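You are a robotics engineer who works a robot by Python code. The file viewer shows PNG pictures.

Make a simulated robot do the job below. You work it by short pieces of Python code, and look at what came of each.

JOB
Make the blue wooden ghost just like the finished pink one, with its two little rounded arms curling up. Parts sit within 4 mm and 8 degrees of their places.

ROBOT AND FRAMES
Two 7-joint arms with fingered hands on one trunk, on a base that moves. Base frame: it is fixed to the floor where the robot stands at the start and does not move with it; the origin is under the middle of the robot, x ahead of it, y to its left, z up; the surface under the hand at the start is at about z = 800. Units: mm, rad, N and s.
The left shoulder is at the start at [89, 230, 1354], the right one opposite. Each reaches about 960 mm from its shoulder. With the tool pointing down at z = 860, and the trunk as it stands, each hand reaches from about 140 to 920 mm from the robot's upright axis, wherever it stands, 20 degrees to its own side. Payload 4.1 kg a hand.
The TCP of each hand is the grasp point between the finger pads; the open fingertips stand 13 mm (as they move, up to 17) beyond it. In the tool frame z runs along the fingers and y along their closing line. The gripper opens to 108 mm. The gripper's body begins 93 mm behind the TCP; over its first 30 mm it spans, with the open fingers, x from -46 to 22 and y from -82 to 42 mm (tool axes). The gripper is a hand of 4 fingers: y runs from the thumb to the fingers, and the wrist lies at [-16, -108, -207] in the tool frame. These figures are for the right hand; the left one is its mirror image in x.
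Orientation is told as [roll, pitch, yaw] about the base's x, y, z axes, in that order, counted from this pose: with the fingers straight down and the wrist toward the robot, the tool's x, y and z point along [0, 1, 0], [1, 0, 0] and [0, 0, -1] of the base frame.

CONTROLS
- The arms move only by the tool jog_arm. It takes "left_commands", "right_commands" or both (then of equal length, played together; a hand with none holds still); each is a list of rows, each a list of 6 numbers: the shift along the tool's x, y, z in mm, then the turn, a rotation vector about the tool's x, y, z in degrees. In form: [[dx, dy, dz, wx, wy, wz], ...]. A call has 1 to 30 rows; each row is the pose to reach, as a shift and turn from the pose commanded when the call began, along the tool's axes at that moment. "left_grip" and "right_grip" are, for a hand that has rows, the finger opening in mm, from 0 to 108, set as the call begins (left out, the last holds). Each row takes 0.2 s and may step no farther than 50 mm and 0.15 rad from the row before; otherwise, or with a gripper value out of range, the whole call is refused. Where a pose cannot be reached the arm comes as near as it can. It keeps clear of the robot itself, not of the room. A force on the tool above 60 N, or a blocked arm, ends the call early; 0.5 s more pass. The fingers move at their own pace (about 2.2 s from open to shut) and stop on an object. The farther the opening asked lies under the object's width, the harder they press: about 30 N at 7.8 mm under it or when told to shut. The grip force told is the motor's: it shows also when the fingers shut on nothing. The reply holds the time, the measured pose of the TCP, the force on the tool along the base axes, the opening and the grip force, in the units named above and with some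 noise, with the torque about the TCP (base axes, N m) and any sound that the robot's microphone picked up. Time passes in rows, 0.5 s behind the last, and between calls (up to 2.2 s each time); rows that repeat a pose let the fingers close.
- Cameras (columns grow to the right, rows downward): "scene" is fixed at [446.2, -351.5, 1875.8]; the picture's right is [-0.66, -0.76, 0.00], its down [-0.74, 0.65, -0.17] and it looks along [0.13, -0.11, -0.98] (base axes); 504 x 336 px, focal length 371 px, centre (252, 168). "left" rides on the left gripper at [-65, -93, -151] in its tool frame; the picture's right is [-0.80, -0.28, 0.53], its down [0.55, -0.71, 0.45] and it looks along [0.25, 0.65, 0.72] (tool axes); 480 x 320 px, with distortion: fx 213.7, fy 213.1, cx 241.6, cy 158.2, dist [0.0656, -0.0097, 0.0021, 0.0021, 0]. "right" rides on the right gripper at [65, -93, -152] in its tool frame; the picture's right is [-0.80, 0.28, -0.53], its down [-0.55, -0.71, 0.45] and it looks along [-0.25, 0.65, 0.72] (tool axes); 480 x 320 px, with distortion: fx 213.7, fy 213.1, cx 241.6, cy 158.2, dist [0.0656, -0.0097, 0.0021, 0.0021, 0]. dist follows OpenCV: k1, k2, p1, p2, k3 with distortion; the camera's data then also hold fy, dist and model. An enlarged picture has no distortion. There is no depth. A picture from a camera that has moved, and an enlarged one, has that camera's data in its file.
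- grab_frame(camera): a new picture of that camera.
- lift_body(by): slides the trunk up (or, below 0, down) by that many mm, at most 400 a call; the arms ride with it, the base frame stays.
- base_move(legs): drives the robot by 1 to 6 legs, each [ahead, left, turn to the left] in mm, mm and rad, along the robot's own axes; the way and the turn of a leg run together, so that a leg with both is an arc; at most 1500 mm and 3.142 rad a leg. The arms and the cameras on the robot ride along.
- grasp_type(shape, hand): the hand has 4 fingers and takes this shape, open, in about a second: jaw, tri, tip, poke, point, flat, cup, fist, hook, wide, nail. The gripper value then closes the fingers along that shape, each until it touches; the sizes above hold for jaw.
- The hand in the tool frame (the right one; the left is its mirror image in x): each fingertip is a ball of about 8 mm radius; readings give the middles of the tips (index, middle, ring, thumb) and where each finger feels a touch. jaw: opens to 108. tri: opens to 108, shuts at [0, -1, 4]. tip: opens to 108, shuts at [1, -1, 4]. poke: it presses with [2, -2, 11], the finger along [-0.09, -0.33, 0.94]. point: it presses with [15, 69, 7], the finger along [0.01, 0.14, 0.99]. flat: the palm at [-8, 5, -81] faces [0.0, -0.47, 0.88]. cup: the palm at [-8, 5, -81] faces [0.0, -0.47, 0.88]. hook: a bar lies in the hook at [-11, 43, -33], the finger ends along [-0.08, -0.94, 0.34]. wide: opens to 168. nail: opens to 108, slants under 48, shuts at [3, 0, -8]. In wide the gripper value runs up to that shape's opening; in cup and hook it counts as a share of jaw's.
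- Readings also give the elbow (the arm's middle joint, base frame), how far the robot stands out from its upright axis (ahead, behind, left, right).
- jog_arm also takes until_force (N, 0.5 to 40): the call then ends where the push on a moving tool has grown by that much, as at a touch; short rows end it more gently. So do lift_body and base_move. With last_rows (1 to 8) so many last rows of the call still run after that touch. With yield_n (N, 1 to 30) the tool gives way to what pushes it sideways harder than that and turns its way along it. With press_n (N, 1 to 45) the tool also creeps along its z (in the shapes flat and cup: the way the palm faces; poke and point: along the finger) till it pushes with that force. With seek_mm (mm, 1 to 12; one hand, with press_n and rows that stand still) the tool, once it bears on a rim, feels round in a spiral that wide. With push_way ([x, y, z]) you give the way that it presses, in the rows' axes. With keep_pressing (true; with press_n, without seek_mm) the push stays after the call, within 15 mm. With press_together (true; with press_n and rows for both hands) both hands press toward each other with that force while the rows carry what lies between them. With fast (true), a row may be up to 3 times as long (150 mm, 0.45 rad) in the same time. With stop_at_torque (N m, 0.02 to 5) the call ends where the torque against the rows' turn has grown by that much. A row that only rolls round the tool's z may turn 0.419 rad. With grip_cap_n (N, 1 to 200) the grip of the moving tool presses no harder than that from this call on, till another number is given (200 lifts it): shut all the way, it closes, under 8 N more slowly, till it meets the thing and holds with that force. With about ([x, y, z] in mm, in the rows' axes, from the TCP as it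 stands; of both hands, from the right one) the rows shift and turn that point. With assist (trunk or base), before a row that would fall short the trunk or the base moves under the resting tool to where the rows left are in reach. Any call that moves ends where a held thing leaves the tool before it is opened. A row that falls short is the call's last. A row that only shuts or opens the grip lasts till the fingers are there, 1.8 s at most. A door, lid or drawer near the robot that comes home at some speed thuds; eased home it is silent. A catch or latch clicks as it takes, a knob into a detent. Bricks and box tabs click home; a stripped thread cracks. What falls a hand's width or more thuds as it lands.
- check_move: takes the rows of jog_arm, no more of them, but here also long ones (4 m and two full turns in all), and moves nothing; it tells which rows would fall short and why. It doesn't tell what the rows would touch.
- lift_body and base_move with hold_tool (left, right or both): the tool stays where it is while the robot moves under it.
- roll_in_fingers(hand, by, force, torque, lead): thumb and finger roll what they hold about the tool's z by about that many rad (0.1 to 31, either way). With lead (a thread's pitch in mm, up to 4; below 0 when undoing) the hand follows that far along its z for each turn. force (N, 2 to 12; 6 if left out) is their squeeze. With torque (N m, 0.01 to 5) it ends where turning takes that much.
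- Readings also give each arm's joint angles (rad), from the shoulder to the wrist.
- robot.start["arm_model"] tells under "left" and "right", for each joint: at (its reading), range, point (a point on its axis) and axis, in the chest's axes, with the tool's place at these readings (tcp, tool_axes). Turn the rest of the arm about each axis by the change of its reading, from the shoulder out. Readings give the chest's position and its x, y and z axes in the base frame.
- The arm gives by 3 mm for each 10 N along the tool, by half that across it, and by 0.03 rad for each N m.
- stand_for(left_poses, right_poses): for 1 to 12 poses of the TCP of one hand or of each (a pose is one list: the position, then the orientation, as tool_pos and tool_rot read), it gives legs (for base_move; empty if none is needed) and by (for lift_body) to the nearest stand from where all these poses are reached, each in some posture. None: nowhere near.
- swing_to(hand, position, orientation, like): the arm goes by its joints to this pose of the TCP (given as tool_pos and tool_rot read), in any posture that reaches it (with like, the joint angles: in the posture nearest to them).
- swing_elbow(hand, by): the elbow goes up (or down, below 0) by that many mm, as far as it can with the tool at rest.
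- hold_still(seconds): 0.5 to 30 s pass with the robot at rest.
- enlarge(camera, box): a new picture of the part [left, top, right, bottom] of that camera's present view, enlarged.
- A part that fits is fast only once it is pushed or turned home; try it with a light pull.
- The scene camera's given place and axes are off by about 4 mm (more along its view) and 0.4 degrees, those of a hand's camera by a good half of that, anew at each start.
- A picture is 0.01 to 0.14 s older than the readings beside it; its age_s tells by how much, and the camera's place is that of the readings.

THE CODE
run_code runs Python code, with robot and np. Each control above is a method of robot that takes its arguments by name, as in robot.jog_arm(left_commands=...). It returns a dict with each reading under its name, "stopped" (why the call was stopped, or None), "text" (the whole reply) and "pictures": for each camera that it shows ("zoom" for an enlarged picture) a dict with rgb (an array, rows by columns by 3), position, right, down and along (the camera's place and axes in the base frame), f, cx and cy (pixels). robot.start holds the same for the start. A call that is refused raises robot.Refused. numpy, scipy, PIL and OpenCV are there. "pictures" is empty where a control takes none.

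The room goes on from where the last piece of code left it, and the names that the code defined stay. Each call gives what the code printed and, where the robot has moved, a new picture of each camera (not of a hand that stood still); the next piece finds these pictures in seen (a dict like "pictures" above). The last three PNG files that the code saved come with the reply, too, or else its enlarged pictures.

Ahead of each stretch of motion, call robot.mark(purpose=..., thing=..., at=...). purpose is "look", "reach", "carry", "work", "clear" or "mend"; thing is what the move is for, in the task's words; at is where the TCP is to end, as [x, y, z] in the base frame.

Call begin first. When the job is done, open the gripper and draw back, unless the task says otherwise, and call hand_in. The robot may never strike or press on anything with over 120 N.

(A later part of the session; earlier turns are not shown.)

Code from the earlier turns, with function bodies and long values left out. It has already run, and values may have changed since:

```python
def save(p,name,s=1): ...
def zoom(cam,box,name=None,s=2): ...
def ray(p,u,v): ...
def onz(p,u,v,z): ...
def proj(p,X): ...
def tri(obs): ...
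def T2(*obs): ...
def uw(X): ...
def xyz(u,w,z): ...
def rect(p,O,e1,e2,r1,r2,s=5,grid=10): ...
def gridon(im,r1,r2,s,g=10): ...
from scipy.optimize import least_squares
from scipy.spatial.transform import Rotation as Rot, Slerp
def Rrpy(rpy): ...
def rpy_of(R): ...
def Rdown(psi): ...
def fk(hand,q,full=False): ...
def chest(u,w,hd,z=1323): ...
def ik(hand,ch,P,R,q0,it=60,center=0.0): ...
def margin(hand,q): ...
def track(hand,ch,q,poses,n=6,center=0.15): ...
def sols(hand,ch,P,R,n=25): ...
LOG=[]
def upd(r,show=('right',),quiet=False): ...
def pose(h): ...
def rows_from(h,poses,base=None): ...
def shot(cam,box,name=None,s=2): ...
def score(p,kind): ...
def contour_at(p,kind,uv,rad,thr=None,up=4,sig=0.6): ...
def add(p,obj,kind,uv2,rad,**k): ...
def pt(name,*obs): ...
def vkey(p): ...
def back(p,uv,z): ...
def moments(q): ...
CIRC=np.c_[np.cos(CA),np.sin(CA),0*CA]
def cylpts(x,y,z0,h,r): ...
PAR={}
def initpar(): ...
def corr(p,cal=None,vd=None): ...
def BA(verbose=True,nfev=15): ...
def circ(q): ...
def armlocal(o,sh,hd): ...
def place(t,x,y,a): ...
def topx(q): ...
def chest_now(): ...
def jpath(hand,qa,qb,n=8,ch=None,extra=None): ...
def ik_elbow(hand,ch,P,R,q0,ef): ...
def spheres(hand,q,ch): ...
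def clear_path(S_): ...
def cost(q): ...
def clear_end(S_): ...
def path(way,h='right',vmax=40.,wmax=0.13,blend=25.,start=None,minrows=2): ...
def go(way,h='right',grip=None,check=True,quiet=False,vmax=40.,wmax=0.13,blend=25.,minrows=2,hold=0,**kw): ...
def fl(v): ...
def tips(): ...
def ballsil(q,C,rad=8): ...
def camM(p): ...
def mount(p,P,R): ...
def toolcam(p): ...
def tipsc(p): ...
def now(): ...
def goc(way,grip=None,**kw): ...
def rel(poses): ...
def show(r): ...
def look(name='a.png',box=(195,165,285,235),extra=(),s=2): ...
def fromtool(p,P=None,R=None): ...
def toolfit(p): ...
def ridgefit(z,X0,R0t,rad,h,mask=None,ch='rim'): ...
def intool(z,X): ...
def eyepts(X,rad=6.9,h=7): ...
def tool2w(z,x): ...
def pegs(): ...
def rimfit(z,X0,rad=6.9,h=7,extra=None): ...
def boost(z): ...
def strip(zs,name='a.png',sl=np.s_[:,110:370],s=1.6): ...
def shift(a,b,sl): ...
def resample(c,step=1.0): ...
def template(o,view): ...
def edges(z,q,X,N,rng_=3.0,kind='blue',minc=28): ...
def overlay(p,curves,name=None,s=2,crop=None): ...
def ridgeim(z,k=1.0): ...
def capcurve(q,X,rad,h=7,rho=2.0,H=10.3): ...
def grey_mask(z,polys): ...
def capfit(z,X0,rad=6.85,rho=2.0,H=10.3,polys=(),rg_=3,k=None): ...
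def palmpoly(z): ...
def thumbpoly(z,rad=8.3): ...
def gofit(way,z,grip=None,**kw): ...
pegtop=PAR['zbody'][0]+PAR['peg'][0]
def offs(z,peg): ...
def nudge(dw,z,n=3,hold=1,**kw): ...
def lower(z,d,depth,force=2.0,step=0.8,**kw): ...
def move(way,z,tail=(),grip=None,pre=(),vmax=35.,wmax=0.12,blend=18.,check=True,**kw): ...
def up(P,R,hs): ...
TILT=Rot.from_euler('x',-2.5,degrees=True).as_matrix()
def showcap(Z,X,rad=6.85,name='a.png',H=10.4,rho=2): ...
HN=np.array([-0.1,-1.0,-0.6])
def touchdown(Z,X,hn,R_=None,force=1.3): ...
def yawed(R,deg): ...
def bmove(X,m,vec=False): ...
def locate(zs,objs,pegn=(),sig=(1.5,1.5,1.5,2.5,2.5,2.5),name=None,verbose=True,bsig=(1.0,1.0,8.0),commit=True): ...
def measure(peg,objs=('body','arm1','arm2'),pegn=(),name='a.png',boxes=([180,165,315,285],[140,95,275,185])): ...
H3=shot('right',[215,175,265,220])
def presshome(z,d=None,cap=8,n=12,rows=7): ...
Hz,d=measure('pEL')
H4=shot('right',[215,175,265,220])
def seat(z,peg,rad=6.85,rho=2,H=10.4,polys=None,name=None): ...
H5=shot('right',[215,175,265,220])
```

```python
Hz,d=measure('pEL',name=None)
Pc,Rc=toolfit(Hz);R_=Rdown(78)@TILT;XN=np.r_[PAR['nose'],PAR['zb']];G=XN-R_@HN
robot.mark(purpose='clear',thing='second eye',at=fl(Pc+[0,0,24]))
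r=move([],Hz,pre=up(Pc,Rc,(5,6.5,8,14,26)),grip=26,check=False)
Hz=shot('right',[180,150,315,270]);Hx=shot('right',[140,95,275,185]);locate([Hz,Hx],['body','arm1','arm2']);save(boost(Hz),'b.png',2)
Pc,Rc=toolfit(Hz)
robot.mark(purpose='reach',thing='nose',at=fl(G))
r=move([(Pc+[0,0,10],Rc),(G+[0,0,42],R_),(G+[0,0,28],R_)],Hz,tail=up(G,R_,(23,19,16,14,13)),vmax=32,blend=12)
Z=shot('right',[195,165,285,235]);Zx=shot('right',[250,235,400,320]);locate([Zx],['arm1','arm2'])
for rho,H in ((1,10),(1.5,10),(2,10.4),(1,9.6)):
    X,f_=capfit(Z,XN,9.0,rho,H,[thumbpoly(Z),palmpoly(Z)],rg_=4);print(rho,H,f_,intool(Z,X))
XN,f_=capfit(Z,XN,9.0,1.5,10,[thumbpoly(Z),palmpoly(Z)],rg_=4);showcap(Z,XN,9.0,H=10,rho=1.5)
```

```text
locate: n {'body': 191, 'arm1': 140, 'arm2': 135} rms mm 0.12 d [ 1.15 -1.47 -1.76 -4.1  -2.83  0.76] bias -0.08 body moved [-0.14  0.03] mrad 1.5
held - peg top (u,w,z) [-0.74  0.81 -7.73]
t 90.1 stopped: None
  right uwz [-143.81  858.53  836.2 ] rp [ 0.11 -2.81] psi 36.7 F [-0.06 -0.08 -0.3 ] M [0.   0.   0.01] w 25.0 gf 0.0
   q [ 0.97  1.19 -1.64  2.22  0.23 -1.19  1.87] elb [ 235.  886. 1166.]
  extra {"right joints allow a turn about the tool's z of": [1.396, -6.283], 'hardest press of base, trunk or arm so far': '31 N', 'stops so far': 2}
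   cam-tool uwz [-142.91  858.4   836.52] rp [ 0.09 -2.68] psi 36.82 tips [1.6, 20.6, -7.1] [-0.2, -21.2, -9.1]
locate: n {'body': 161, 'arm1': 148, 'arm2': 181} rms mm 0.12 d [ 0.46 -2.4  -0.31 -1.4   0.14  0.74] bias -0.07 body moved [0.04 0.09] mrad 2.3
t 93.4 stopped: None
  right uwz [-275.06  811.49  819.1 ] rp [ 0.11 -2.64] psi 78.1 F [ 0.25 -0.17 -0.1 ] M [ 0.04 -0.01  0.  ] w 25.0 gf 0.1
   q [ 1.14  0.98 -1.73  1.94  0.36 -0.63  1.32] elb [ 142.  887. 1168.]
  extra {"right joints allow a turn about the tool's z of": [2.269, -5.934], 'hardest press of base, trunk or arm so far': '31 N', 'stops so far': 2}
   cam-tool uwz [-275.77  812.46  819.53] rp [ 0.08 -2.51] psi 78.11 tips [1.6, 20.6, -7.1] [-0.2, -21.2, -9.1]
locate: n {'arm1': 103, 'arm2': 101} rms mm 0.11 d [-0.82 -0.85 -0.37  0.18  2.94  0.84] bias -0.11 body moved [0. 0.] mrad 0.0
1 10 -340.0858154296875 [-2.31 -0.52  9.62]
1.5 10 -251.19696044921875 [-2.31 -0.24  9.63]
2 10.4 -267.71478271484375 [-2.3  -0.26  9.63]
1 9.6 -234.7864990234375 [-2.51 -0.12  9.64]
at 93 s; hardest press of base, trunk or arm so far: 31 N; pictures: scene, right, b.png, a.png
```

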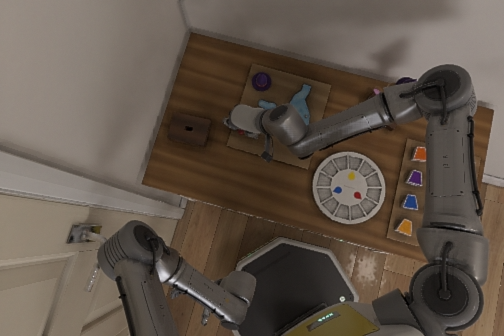

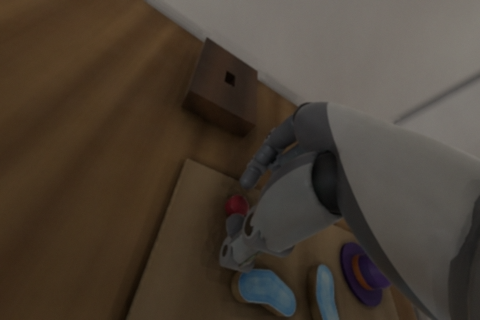

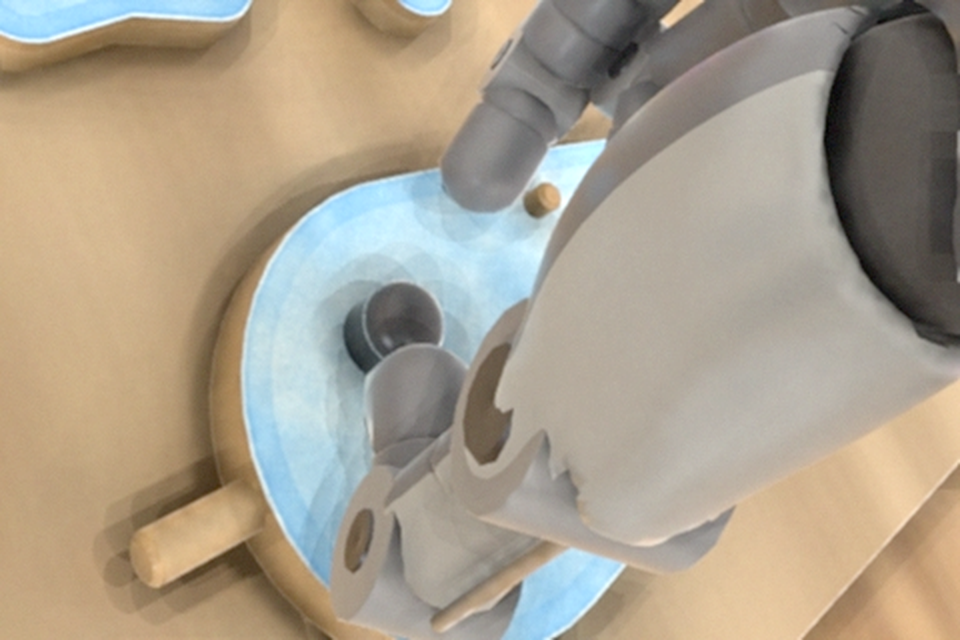

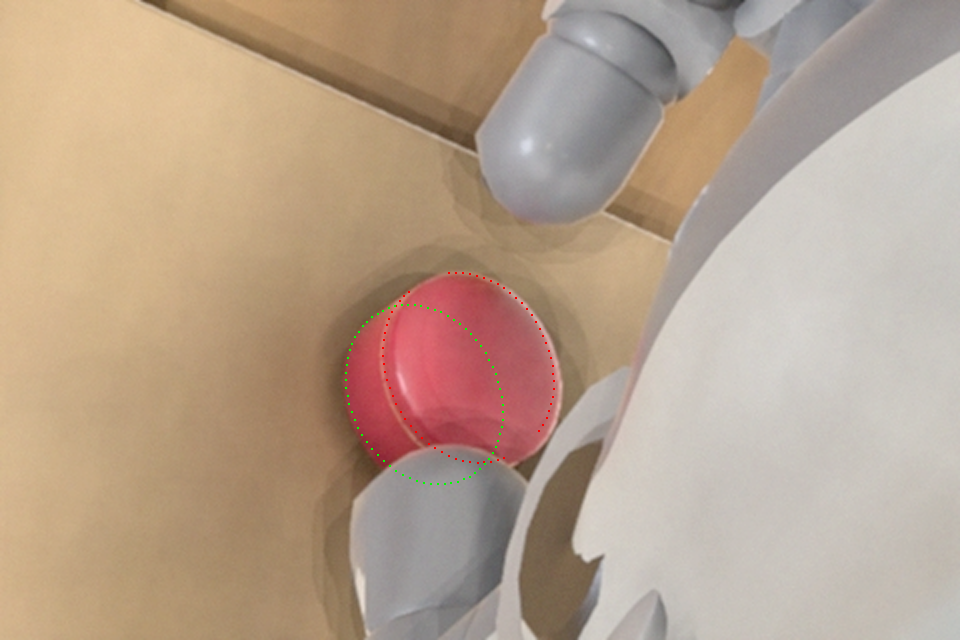

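```python
best=min(((capfit(Z,XN,rad,rho,H,[thumbpoly(Z),palmpoly(Z)],rg_=0.75)[1],rad,rho,H) for rad in (8.9,9.1,9.3) for rho in (1,2) for H in (10,10.4,10.8,11.2)));print(best)
NM=best[1:]
XN,f_=capfit(Z,XN,*NM,[thumbpoly(Z),palmpoly(Z)],rg_=2);print(intool(Z,XN))
r=touchdown(Z,XN,HN)
Z=shot('right',[195,165,285,235]);Zx=shot('right',[250,235,400,320]);locate([Zx],['arm1','arm2'])
XN,f_=capfit(Z,XN,*NM,[thumbpoly(Z),palmpoly(Z)],rg_=4);print(f_,intool(Z,XN));showcap(Z,XN,NM[0],H=NM[2],rho=NM[1])
```

```text
(np.float64(-414.48577880859375), 9.3, 1, 10)
[-2.54 -0.69  9.61]
t 96.1 stopped: stopped in row 11 (right hand): the force on the tool changed by as much as was asked; the commanded pose now lies on the row's line, as far along as the tool got
  right uwz [-275.71  816.19  809.9 ] rp [ 0.11 -2.64] psi 78.1 F [0.59 0.68 0.6 ] M [-0.01  0.01 -0.02] w 25.1 gf 0.0
   q [ 1.12  0.98 -1.72  1.91  0.35 -0.62  1.31] elb [ 140.  887. 1162.]
  extra {'right_touch': [None, None, None, [4.7, -17.6, 0.8]], "right joints allow a turn about the tool's z of": [2.269, -5.934], 'hardest press of base, trunk or arm so far': '31 N', 'stops so far': 2, 'stopped in row 11 (right hand)': "the force on the tool changed by as much as was asked; the commanded pose now lies on the row's line, as far along as the tool got"}
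   cam-tool uwz [-276.2   814.61  809.53] rp [ 0.17 -2.57] psi 78.17 tips [1.6, 20.6, -7.1] [-0.2, -21.2, -9.1]
locate: n {'arm1': 103, 'arm2': 105} rms mm 0.10 d [ 0.34 -0.29 -0.34 -0.54  3.9   0.38] bias -0.11 body moved [0. 0.] mrad 0.0
-573.1636962890625 [ 0.8  -1.06 -0.01]
at 96 s; hardest press of base, trunk or arm so far: 31 N; pictures: scene, right, a.png
```

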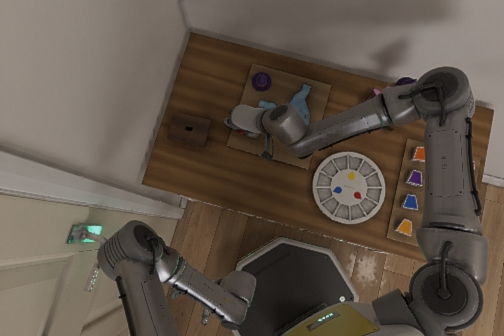

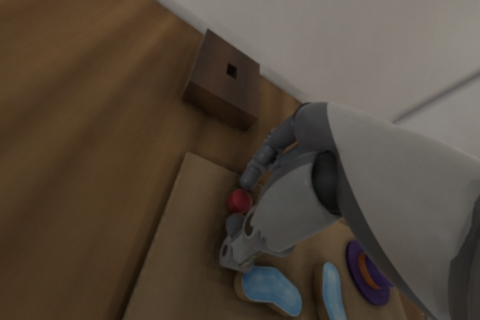

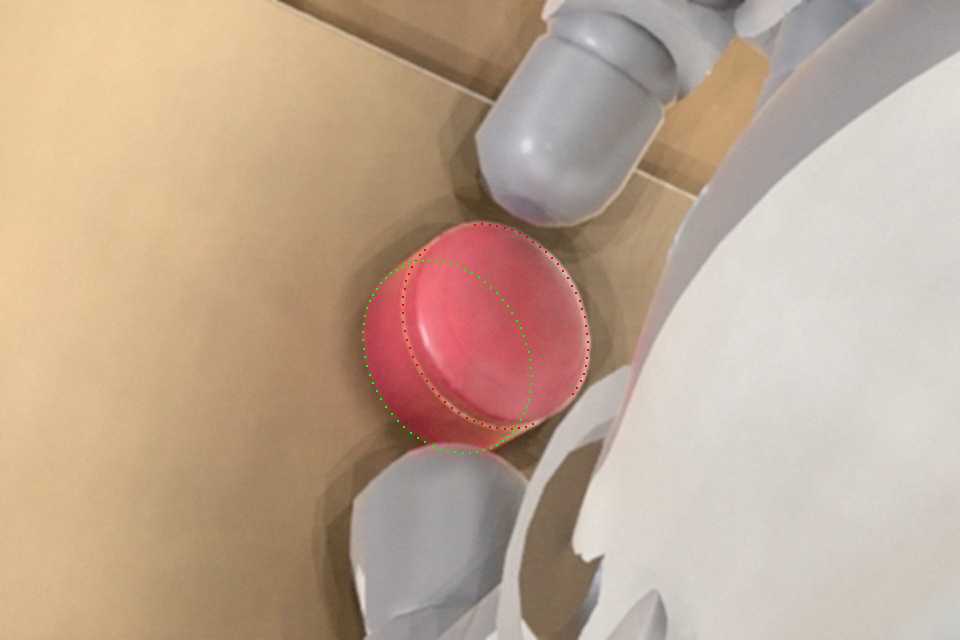

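```python
r=upd(robot.jog_arm(right_commands=[[0.6,0,-0.3,0,0,0]],right_grip=0.0,grip_cap_n=2.2));show(r)
Z=shot('right',[215,175,265,220]);Zx=shot('right',[250,235,400,320]);locate([Zx],['arm1','arm2'])
XN,f_=capfit(Z,XN,*NM,[thumbpoly(Z),palmpoly(Z)],rg_=3);held=intool(Z,XN);print(f_,held);showcap(Z,XN,NM[0],H=NM[2],rho=NM[1]);Zg=Z
```

```text
t 97.2 stopped: None
  right uwz [-276.93  814.6   810.  ] rp [ 0.11 -2.64] psi 78.1 F [0.18 0.97 0.5 ] M [-0.02  0.01  0.  ] w 15.6 gf 2.6
   q [ 1.12  0.97 -1.72  1.91  0.35 -0.62  1.31] elb [ 138.  886. 1158.]
  extra {'right_touch': [[1.3, 8.5, -7.9], None, None, [0.5, -10.7, -8.5]], "right joints allow a turn about the tool's z of": [2.269, -5.934], 'hardest press of base, trunk or arm so far': '31 N', 'stops so far': 2}
   cam-tool uwz [-276.5   814.06  809.41] rp [ 0.24 -2.55] psi 78.05 tips [2.3, 14.5, -7.5] [1.0, -17.4, -9.2]
locate: n {'arm1': 101, 'arm2': 110} rms mm 0.10 d [-0.27 -0.57 -0.69  0.18  3.46 -0.89] bias -0.10 body moved [0. 0.] mrad 0.0
-241.61874389648438 [-0.21 -1.9  -0.09]
at 97 s; hardest press of base, trunk or arm so far: 31 N; pictures: scene, right, a.png
```

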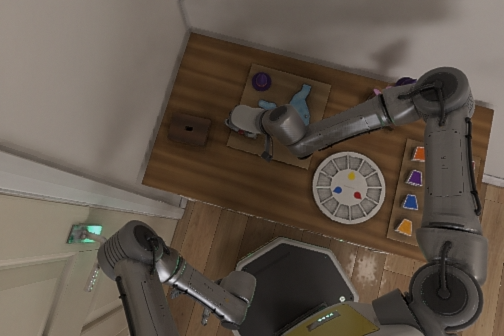

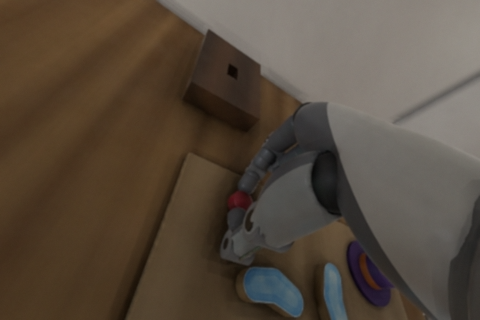

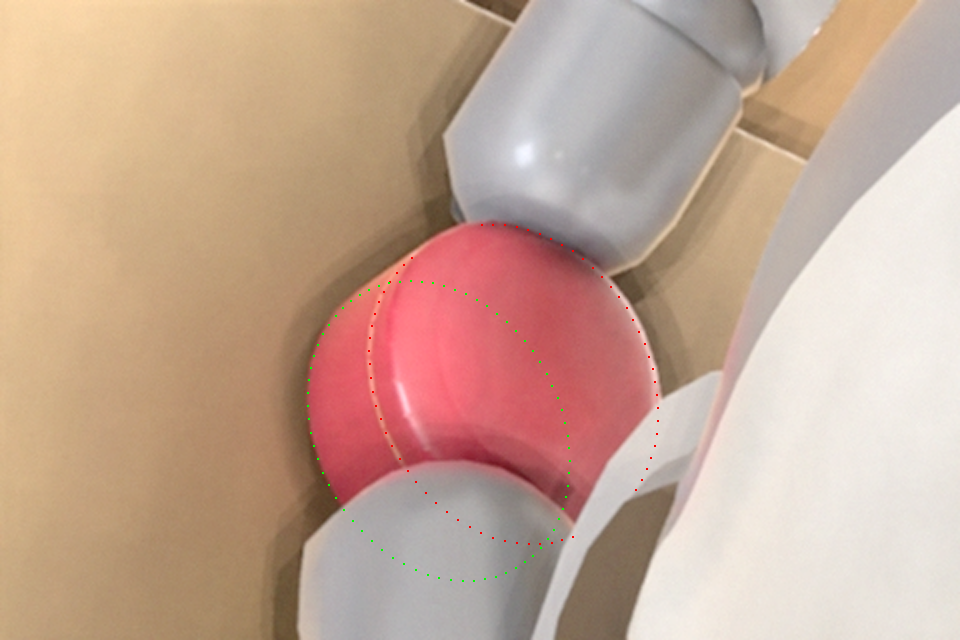

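```python
Pc,Rc=toolfit(Z);R_=yawed(Rc,2);Tg=np.r_[PAR['pN'],pegtop]-R_@held
robot.mark(purpose='carry',thing='nose',at=fl(Tg-[0,0,4.7]))
r=move([(Pc+[0,0,40],Rc),(Tg+[0,0,26],R_),(Tg+[0,0,15],R_)],Z,pre=up(Pc,Rc,(-1,-1,2,7)),tail=up(Tg,R_,(11,8,6,5,4.5,4.5)),vmax=28,blend=12)
Hz,d=measure('pN',boxes=([165,150,315,260],[165,55,315,155]));H1=shot('right',[215,175,265,220]);strip([Zg,H1],'b.png')
```

```text
t 101.4 stopped: None
  right uwz [-126.37  881.73  832.6 ] rp [-0.23 -2.35] psi 80.0 F [ 0.34  0.49 -0.7 ] M [-0.02 -0.02  0.01] w 15.9 gf 2.5
   q [ 1.02  1.36 -1.72  2.05  0.31 -0.38  1.16] elb [ 282.  877. 1216.]
  extra {'right_touch': [[2.6, 9.3, -8.5], None, None, [1.9, -9.6, -8.6]], "right joints allow a turn about the tool's z of": [2.269, -6.283], 'hardest press of base, trunk or arm so far': '31 N', 'stops so far': 2}
   cam-tool uwz [-126.1   880.14  832.34] rp [-0.24 -2.31] psi 80.14 tips [2.3, 14.5, -7.5] [1.0, -17.4, -9.2]
locate: n {'body': 243, 'arm1': 79, 'arm2': 135} rms mm 0.14 d [ 1.19 -2.85 -0.68 -5.47  0.83  0.62] bias -0.11 body moved [0.2  0.21] mrad 2.4
held - peg top (u,w,z) [0.72 0.34 6.27]
at 101 s; hardest press of base, trunk or arm so far: 31 N; pictures: scene, right, a.png, b.png
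```

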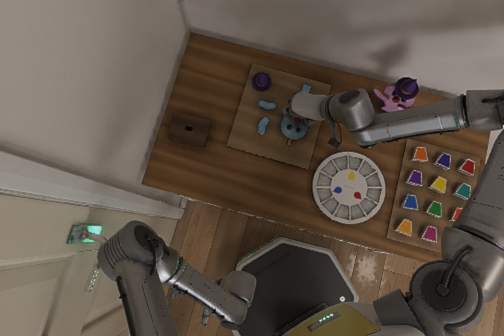

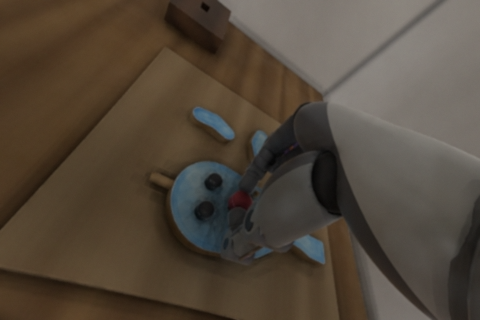

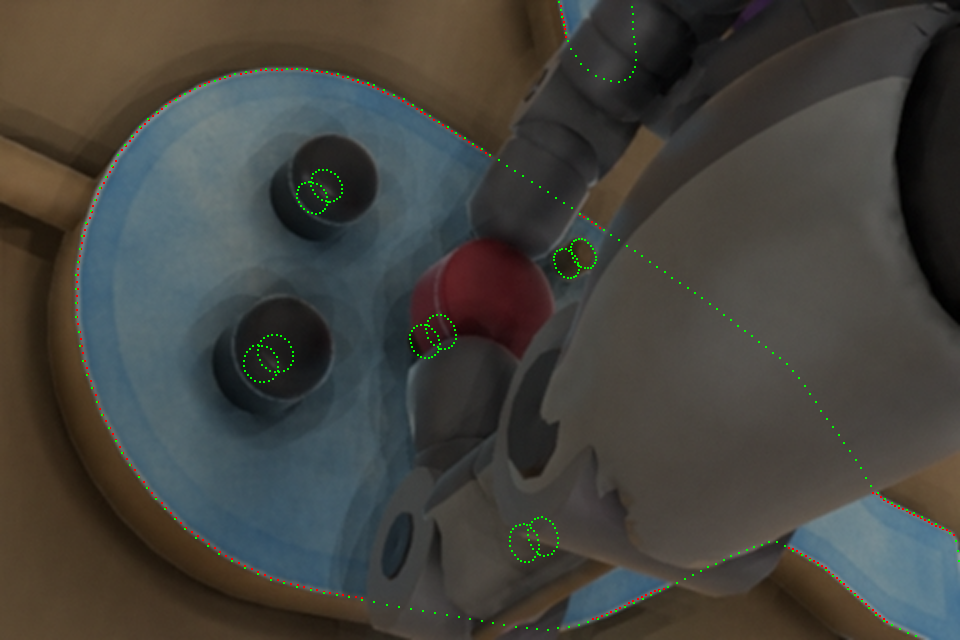

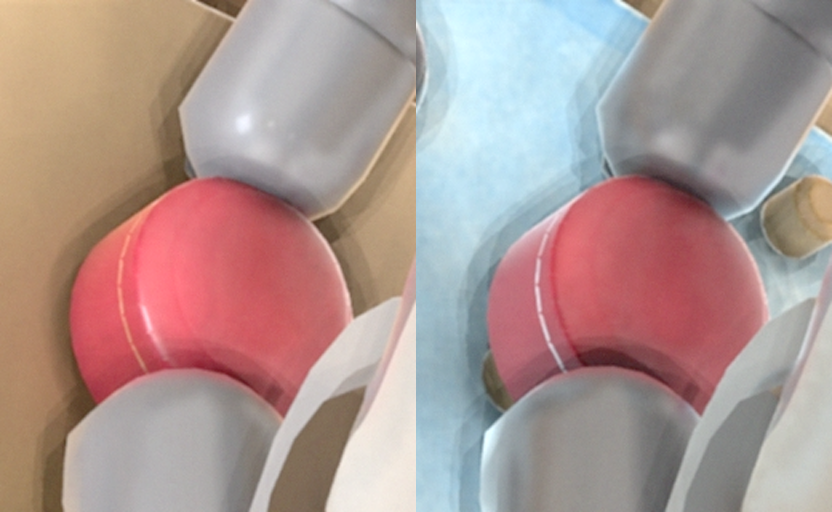

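```python
BX=([165,150,315,260],[165,55,315,155])
r=nudge(-d*[0.7,0.7,1]+[0,0,1.4],Hz,n=3,hold=0)
Hz,d=measure('pN',boxes=BX,name=None)
if np.linalg.norm(d[:2])<1.3 and d[2]>0:
    robot.mark(purpose='work',thing='nose onto its peg',at=fl(toolfit(Hz)[0]-d-[0,0,4.7]))
    r=lower(Hz,d*[0.7,0.7,1],4.8)
    Hz,d=measure('pN',boxes=BX);H3=shot('right',[215,175,265,220]);strip([H1,H3],'b.png');seat(H3,'pN',*NM)
```

```text
t 102.3 stopped: None
  right uwz [-127.56  880.    827.  ] rp [-0.23 -2.35] psi 80.0 F [-0.32  0.59 -0.1 ] M [-0.01 -0.    0.05] w 15.9 gf 1.8
   q [ 1.    1.35 -1.71  2.04  0.3  -0.38  1.17] elb [ 283.  877. 1212.]
  extra {'right_touch': [[2.1, 8.9, -8.0], None, None, [1.0, -9.8, -9.7]], "right joints allow a turn about the tool's z of": [2.269, -6.283], 'hardest press of base, trunk or arm so far': '31 N', 'stops so far': 2}
   cam-tool uwz [-127.36  880.29  826.97] rp [-0.16 -2.31] psi 80.09 tips [2.3, 14.5, -7.5] [1.0, -17.4, -9.2]
locate: n {'body': 236, 'arm1': 74, 'arm2': 135} rms mm 0.15 d [ 0.9  -2.34 -1.05 -6.1   0.7  -0.65] bias -0.11 body moved [-0.01  0.01] mrad 0.4
held - peg top (u,w,z) [0.22 0.38 0.73]
t 104.0 stopped: None
  right uwz [-128.46  880.99  823.  ] rp [-0.34 -2.35] psi 80.0 F [ 0.04  0.58 -0.2 ] M [-0.04  0.    0.  ] w 15.9 gf 2.1
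   q [ 0.99  1.35 -1.71  2.03  0.29 -0.38  1.17] elb [ 280.  877. 1208.]
  extra {'right_touch': [[2.1, 8.9, -8.3], None, None, [0.6, -10.3, -8.9]], "right joints allow a turn about the tool's z of": [2.269, -5.585], 'hardest press of base, trunk or arm so far': '31 N', 'stops so far': 2}
   cam-tool uwz [-129.6   880.36  822.09] rp [-0.24 -2.39] psi 80.15 tips [2.3, 14.5, -7.5] [1.0, -17.4, -9.2]
locate: n {'body': 229, 'arm1': 63, 'arm2': 135} rms mm 0.12 d [ 0.49 -1.3  -2.22 -6.8   0.07 -0.06] bias -0.10 body moved [0.09 0.13] mrad 1.8
held - peg top (u,w,z) [-0.39 -0.08 -4.18]
pN score -250 height over the face 1.16 sideways -0.60
at 104 s; hardest press of base, trunk or arm so far: 31 N; pictures: scene, right, a.png, b.png
```

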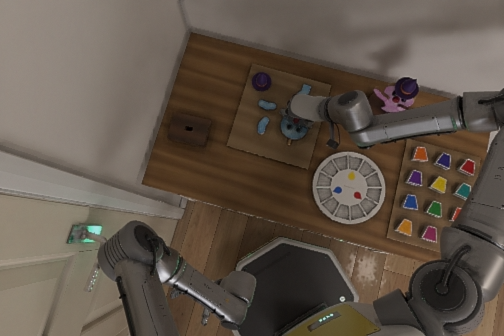

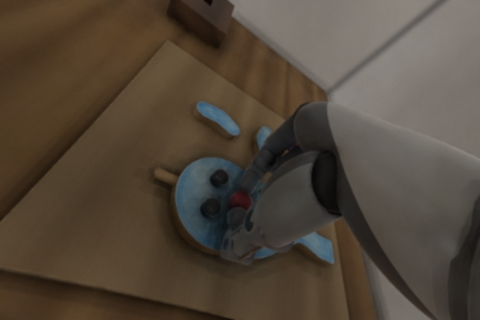

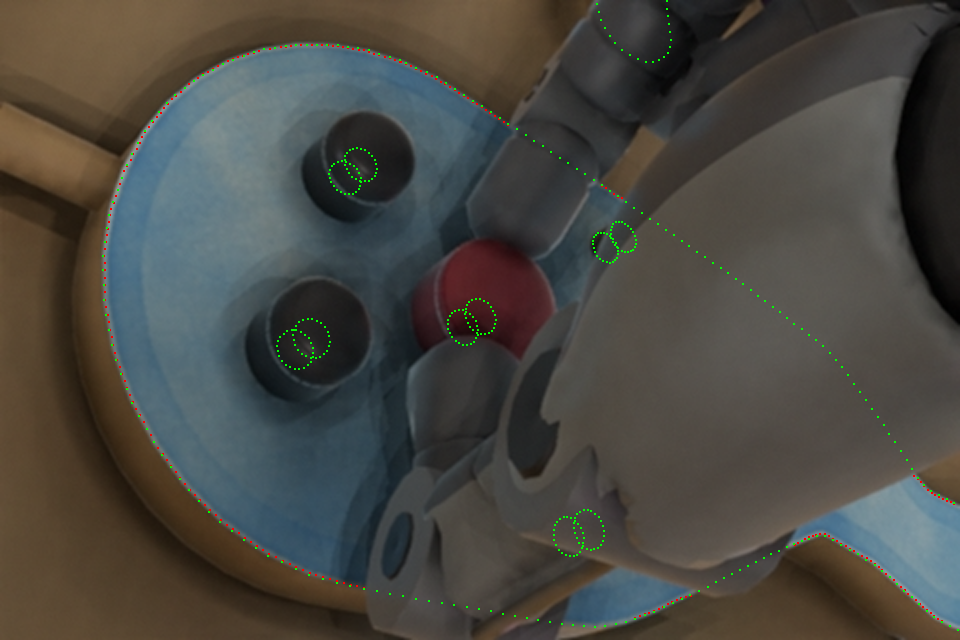

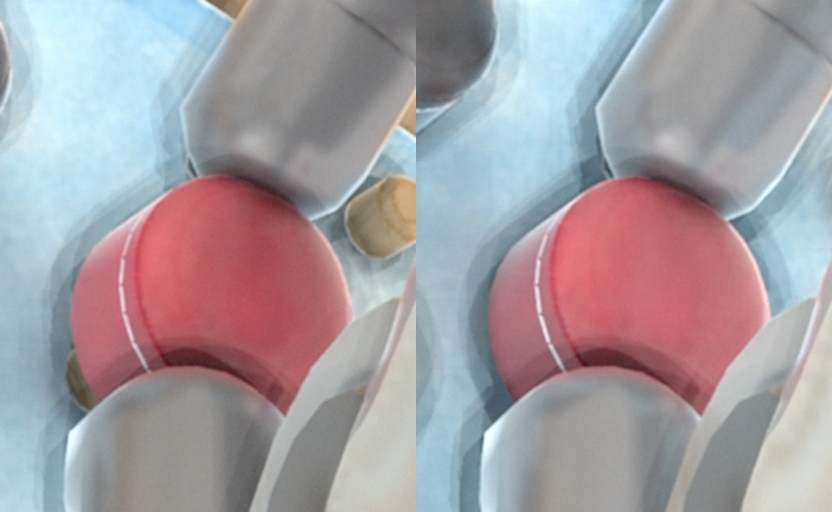

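```python
r=presshome(Hz,None,cap=15,n=18,rows=8)
Hz,d=measure('pN',boxes=BX,name=None);H4=shot('right',[215,175,265,220]);strip([H3,H4],'b.png');seat(H4,'pN',*NM)
```

```text
t 106.1 stopped: None
  right uwz [-128.52  880.54  817.8 ] rp [-0.06 -2.86] psi 80.0 F [ 3.43  1.28 19.7 ] M [-0.14 -0.13  0.02] w 17.3 gf 15.3
   q [ 0.97  1.33 -1.7   2.01  0.28 -0.36  1.17] elb [ 282.  877. 1201.]
  extra {'left_mean force': [0.03, -0.07, 0.11], 'right_mean force': [-2.35, -2.67, 15.66], 'right_touch': [[3.5, 9.3, -6.7], None, None, [3.1, -12.1, -4.5]], "right joints allow a turn about the tool's z of": [2.269, -5.585], 'hardest press of base, trunk or arm so far': '31 N', 'stops so far': 2}
   cam-tool uwz [-128.48  880.67  818.64] rp [-0.  -2.8] psi 80.29 tips [2.9, 13.4, -8.8] [1.2, -15.8, -10.3]
locate: n {'body': 229, 'arm1': 64, 'arm2': 135} rms mm 0.12 d [ 0.83 -2.7  -1.1  -7.38  0.15 -1.55] bias -0.09 body moved [-0.17 -0.09] mrad 0.1
held - peg top (u,w,z) [-0.81  0.53 -7.56]
pN score -255 height over the face -0.13 sideways -0.42
at 106 s; hardest press of base, trunk or arm so far: 31 N; pictures: scene, right, b.png
```

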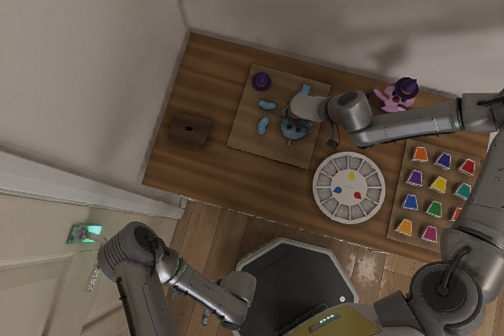

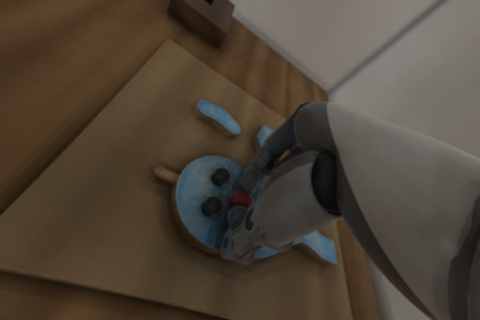

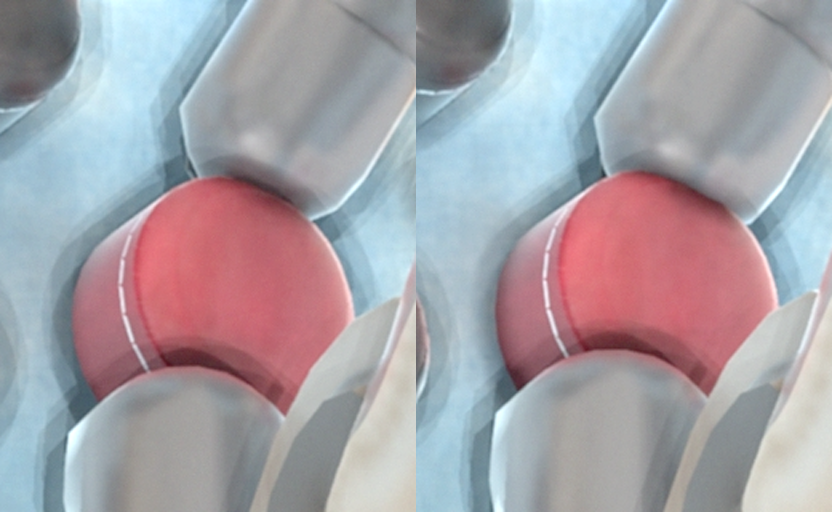

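```python
Pc,Rc=toolfit(Hz);top=np.r_[PAR['pN'],PAR['zbody'][0]+10.2];G=top-Rc@np.array([2.5,-0.5,0.3])
robot.mark(purpose='work',thing='press the nose home',at=fl(G))
dG=G-Pc;print(uw(dG))
r=move([],Hz,pre=[(Pc+[0,0,5],Rc),(Pc+[0,0,8],Rc),(Pc+dG*[0.5,0.5,1]+[0,0,4],Rc),(G+[0,0,8],Rc)],grip=22,check=False)
Zt=look('a.png')
r=upd(robot.jog_arm(right_commands=[[0]*6]*8,right_grip=0.0,grip_cap_n=12,press_n=15));show(r)
Zt=look('b.png')
```

```text
[ 2.66  1.89 13.36]
t 107.3 stopped: None
  right uwz [-126.54  883.06  833.7 ] rp [-0.06 -2.75] psi 80.0 F [ 0.04  0.58 -0.2 ] M [-0.   -0.02  0.01] w 22.4 gf 0.1
   q [ 1.    1.37 -1.71  2.05  0.32 -0.37  1.15] elb [ 286.  876. 1212.]
  extra {"right joints allow a turn about the tool's z of": [2.269, -6.283], 'hardest press of base, trunk or arm so far': '31 N', 'stops so far': 2}
   cam-tool uwz [-125.54  882.6   833.25] rp [-0.18 -2.59] psi 80.29 tips [2.2, 15.2, -8.5] [0.6, -17.9, -10.0]
t 109.9 stopped: None
  right uwz [-127.15  881.3   818.4 ] rp [-0.06 -2.75] psi 80.0 F [ 1.98  2.52 15.1 ] M [-0.13 -0.07  0.01] w 18.2 gf 12.0
   q [ 0.96  1.34 -1.69  2.01  0.29 -0.36  1.16] elb [ 280.  877. 1203.]
  extra {'left_mean force': [0.08, -0.08, 0.03], 'right_mean force': [-0.12, -2.24, 14.99], 'right_touch': [[4.6, 8.2, -7.1], None, None, [2.4, -12.6, -7.0]], "right joints allow a turn about the tool's z of": [2.269, -5.585], 'hardest press of base, trunk or arm so far': '31 N', 'stops so far': 2}
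   cam-tool uwz [-126.74  881.36  819.21] rp [-0.03 -2.66] psi 80.22 tips [2.7, 11.9, -9.4] [1.0, -14.0, -10.7]
at 110 s; hardest press of base, trunk or arm so far: 31 N; pictures: scene, a.png, b.png
```

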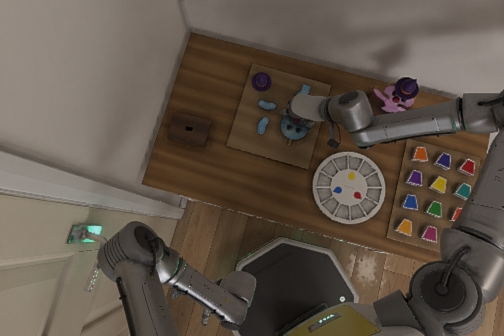

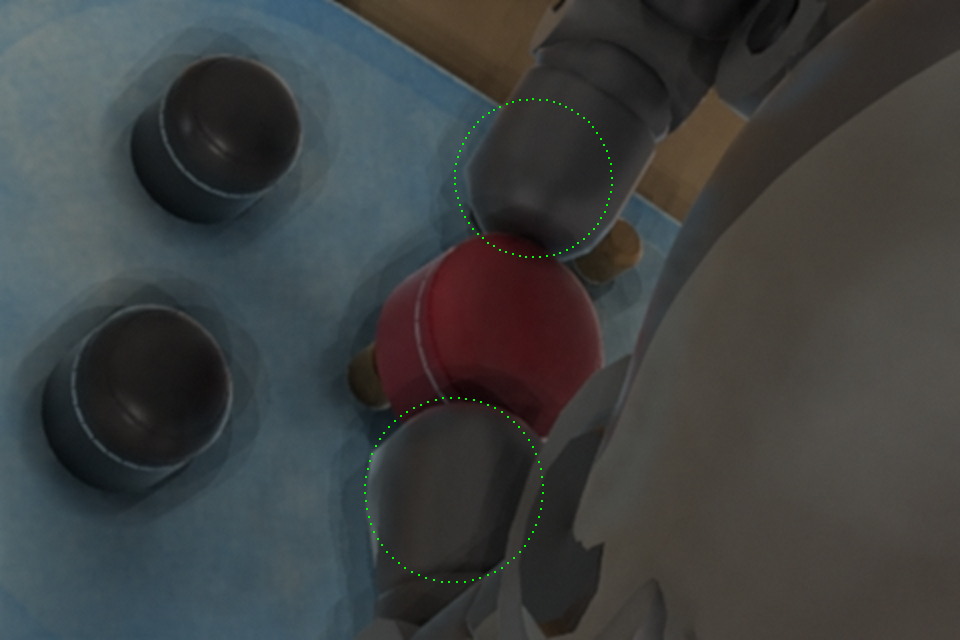

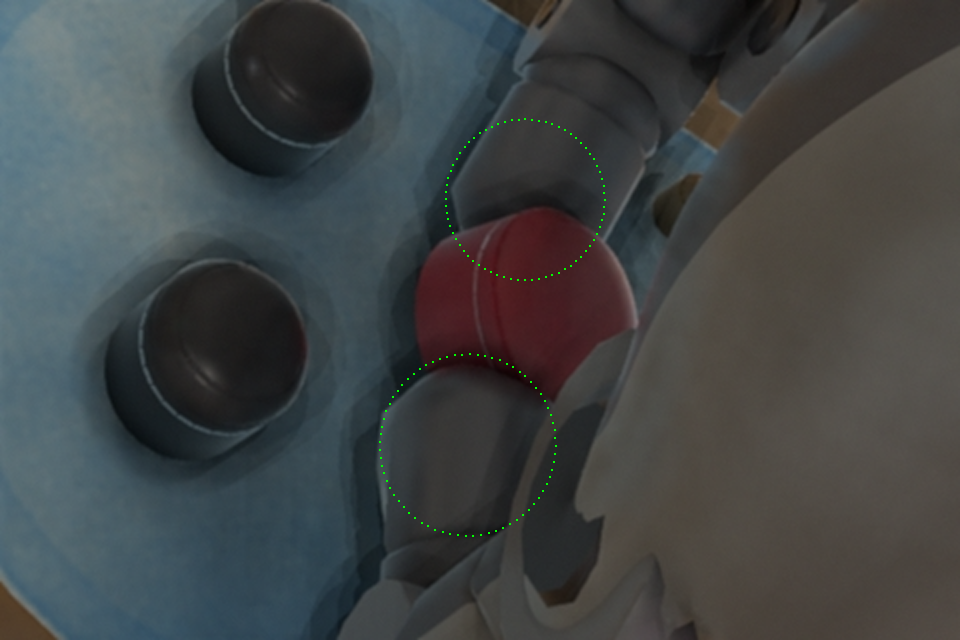

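```python
Hz,d=measure('pN',boxes=BX,name=None);H5=shot('right',[215,175,265,220])
q=corr(H5);X=np.r_[PAR['pN'],PAR['zbody']]
overlay(boost(H5),[(proj(q,capcurve(q,X,NM[0],7,NM[1],NM[2])),(0,0,255)),(proj(q,CIRC*NM[0]+X),(0,255,0)),(proj(q,cylpts(*PAR['pN'],PAR['zbody'][0],*PAR['peg'])[::2]),(255,255,0))],'a.png',2)
zsn=zoom('scene',[270,95,330,145]);zsn['cam']='scene';save(boost(zsn),'b.png',2)
print(intool(H5,X))
```

```text
locate: n {'body': 226, 'arm1': 68, 'arm2': 135} rms mm 0.14 d [ 0.91 -1.47 -0.07 -6.27  0.54 -0.98] bias -0.09 body moved [ 0.62 -0.55] mrad 12.0
held - peg top (u,w,z) [ 0.4   2.69 -8.15]
[ 2.5  -1.83 -3.51]
at 110 s; hardest press of base, trunk or arm so far: 31 N; pictures: a.png, b.png
```

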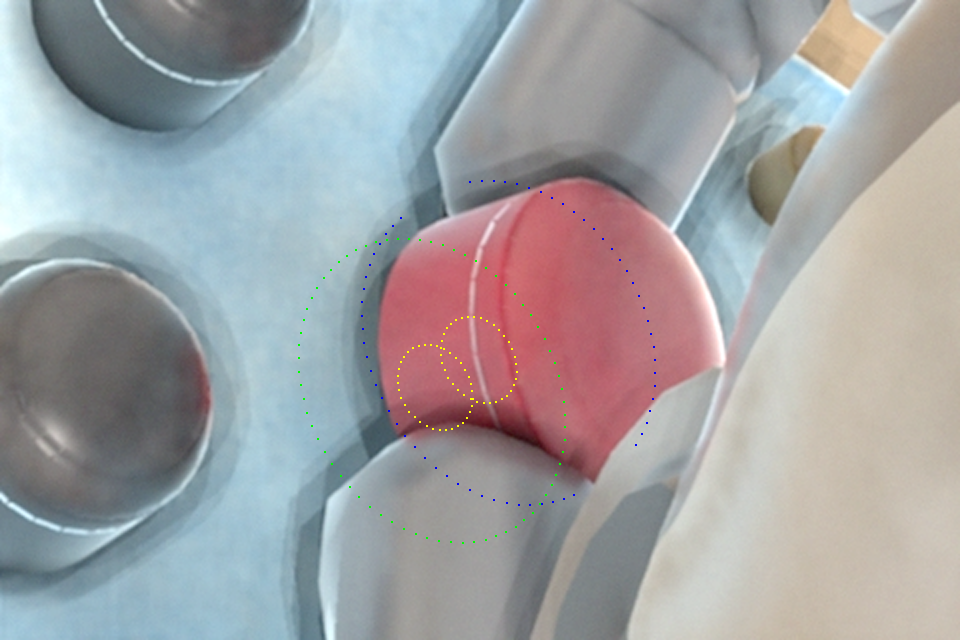

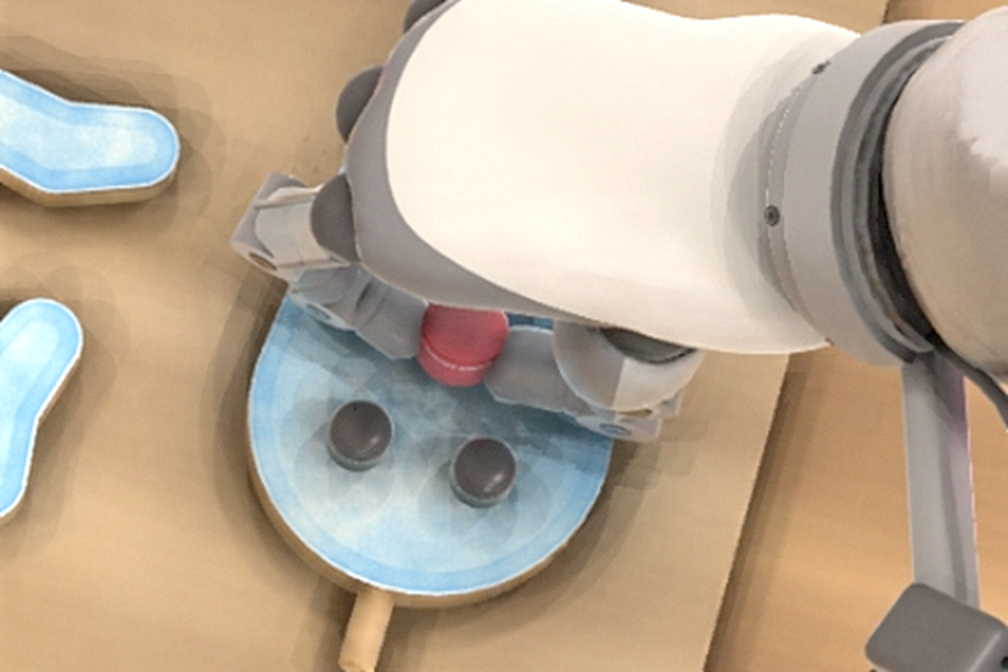

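```python
rimH=np.array([[503,208],[490,228],[478,255],[473,290],[472,325],[477,360],[486,395],[494,422]])/2
botH=np.array([[415,233],[396,257],[386,283],[380,320],[381,360],[389,398],[397,428]])/2
topH=np.array([[555,181],[585,179],[615,192],[672,230],[698,265],[716,310],[724,355]])/2
sideH=np.array([[450,217],[480,205],[520,192]])/2
rimS=np.array([[425,348],[440,362],[460,368],[480,365],[494,357]])/2
botS=np.array([[421,360],[435,378],[455,387],[475,385]])/2
from scipy.spatial import ConvexHull
def polyd(P_,uv):
    a=P_;b=np.roll(P_,-1,0);ab=b-a;t=np.clip(((uv[:,None]-a)*ab).sum(2)/(ab*ab).sum(1),0,1);c=a+t[...,None]*ab;dd=uv[:,None]-c;n=np.linalg.norm(dd,axis=2);j=n.argmin(1);i=np.arange(len(uv))
    return n[i,j]*np.sign(ab[j,0]*dd[i,j,1]-ab[j,1]*dd[i,j,0])
def nosegeo(X,Rn_,rad=9.3):
    return (CIRC*rad+[0,0,7])@Rn_.T+X, np.vstack([CIRC*rad,CIRC*rad+[0,0,9],CIRC*(rad-0.3)+[0,0,9.7],CIRC*(rad-1)+[0,0,10]])@Rn_.T+X
qS=corr(zsn)
# line the scene view up on the seated eyes
eS=[contour_at(zsn,'peg',np.array(c)/2,26) for c in ((361,435),(483,470))]
sh=np.mean([(c.max(0)+c.min(0))/2-proj(qS,np.r_[PAR[n],PAR['zbody'][0]+5]) for c,n in zip(eS,('pEL','pER'))],0);print('scene shift px',sh)
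Pc,Rc=toolfit(H5)
def f(x):
    X=Pc+Rc@x[:3];Rn_=Rot.from_rotvec(Rc@[x[3],x[4],0]).as_matrix();rim,allp=nosegeo(X,Rn_);o=[]
    for q_,r_,s_,dd,w_ in ((q,rimH,np.vstack([botH,topH,sideH]),0,1),(qS,rimS,botS,sh,2)):
        u=proj(q_,allp)+dd;hull=u[ConvexHull(u).vertices];o+=[polyd(proj(q_,rim)+dd,r_)*w_,polyd(hull,s_)*w_]
    return np.concatenate(o)
s=least_squares(f,[1,-1,-6,0,0.35]);print(s.x[:3],np.degrees(s.x[3:]),np.sqrt(np.mean(s.fun**2)))
XNn=Pc+Rc@s.x[:3];RNn=Rot.from_rotvec(Rc@[s.x[3],s.x[4],0]).as_matrix();print('bottom centre - peg foot',uw(XNn-np.r_[PAR['pN'],PAR['zbody']]),'axis',uw(RNn[:,2]))
rim,allp=nosegeo(XNn,RNn);print('lowest',allp[:,2].min()-PAR['zbody'])
overlay(boost(H5),[(proj(q,rim),(0,0,255)),(proj(q,allp[:72]),(0,255,0)),(proj(q,allp[144:216]),(255,255,0))],'a.png',2);
```

```text
scene shift px [-5.63 -1.28]
[  2.4   -3.7  -10.81] [ 0.74 14.76] 1.7072874911780753
bottom centre - peg foot [ 2.15 -0.3   7.22] axis [0.03 0.25 0.97]
lowest [4.85]
at 110 s; hardest press of base, trunk or arm so far: 31 N; pictures: a.png
```

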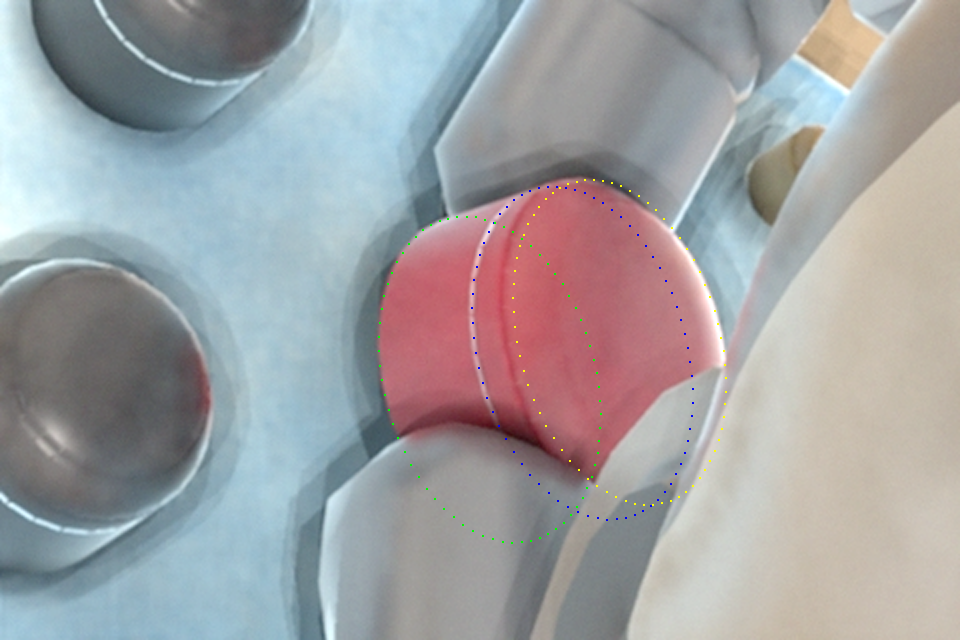

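```python
piv=np.array([1.1,-1.6,-6.0]);Pc,Rc=toolfit(H5);pw=Pc+Rc@piv
robot.mark(purpose='mend',thing='nose',at=fl(Pc+[0,0,5]))
ps=[]
for h,a,dx in ((3,0,0),(6,0,0),(8,-4,0.3),(8,-9,0.8),(8,-13,1.2),(8,-13,1.2)):
    R_=Rc@Rot.from_euler('y',a,degrees=True).as_matrix();ps.append((pw+[0,0,h]+Rc[:,0]*dx-R_@piv,R_))
r=move([],H5,pre=ps,grip=0,grip_cap_n=3)
Hz,d=measure('pN',boxes=([165,140,315,260],[165,55,315,155]));H6=shot('right',[215,175,265,220]);save(boost(H6),'b.png',2)
zsn=zoom('scene',[270,95,330,145]);zsn['cam']='scene';save(boost(zsn),'c.png',2)
```

```text
t 111.5 stopped: None
  right uwz [-126.69  882.68  821.  ] rp [-13.06  -2.46] psi 80.0 F [ 0.24 -0.53  1.6 ] M [-0.01 -0.01  0.02] w 14.8 gf 3.1
   q [ 0.91  1.31 -1.64  2.1   0.1  -0.65  1.17] elb [ 277.  877. 1184.]
  extra {'right_touch': [[2.4, 8.1, -4.6], None, None, [0.3, -10.1, -8.7]], "right joints allow a turn about the tool's z of": [2.094, -0.873], 'hardest press of base, trunk or arm so far': '31 N', 'stops so far': 2}
   cam-tool uwz [-126.01  882.28  822.36] rp [-13.17  -2.32] psi 80.19 tips [2.3, 12.9, -8.7] [1.1, -16.6, -9.3]
locate: n {'body': 277, 'arm1': 93, 'arm2': 135} rms mm 0.18 d [ 0.56 -1.33 -0.76 -3.62 -0.3   0.69] bias -0.09 body moved [ 0.17 -0.11] mrad -1.3
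held - peg top (u,w,z) [ 1.06  2.59 -4.75]
at 112 s; hardest press of base, trunk or arm so far: 31 N; pictures: scene, right, a.png, b.png, c.png
```

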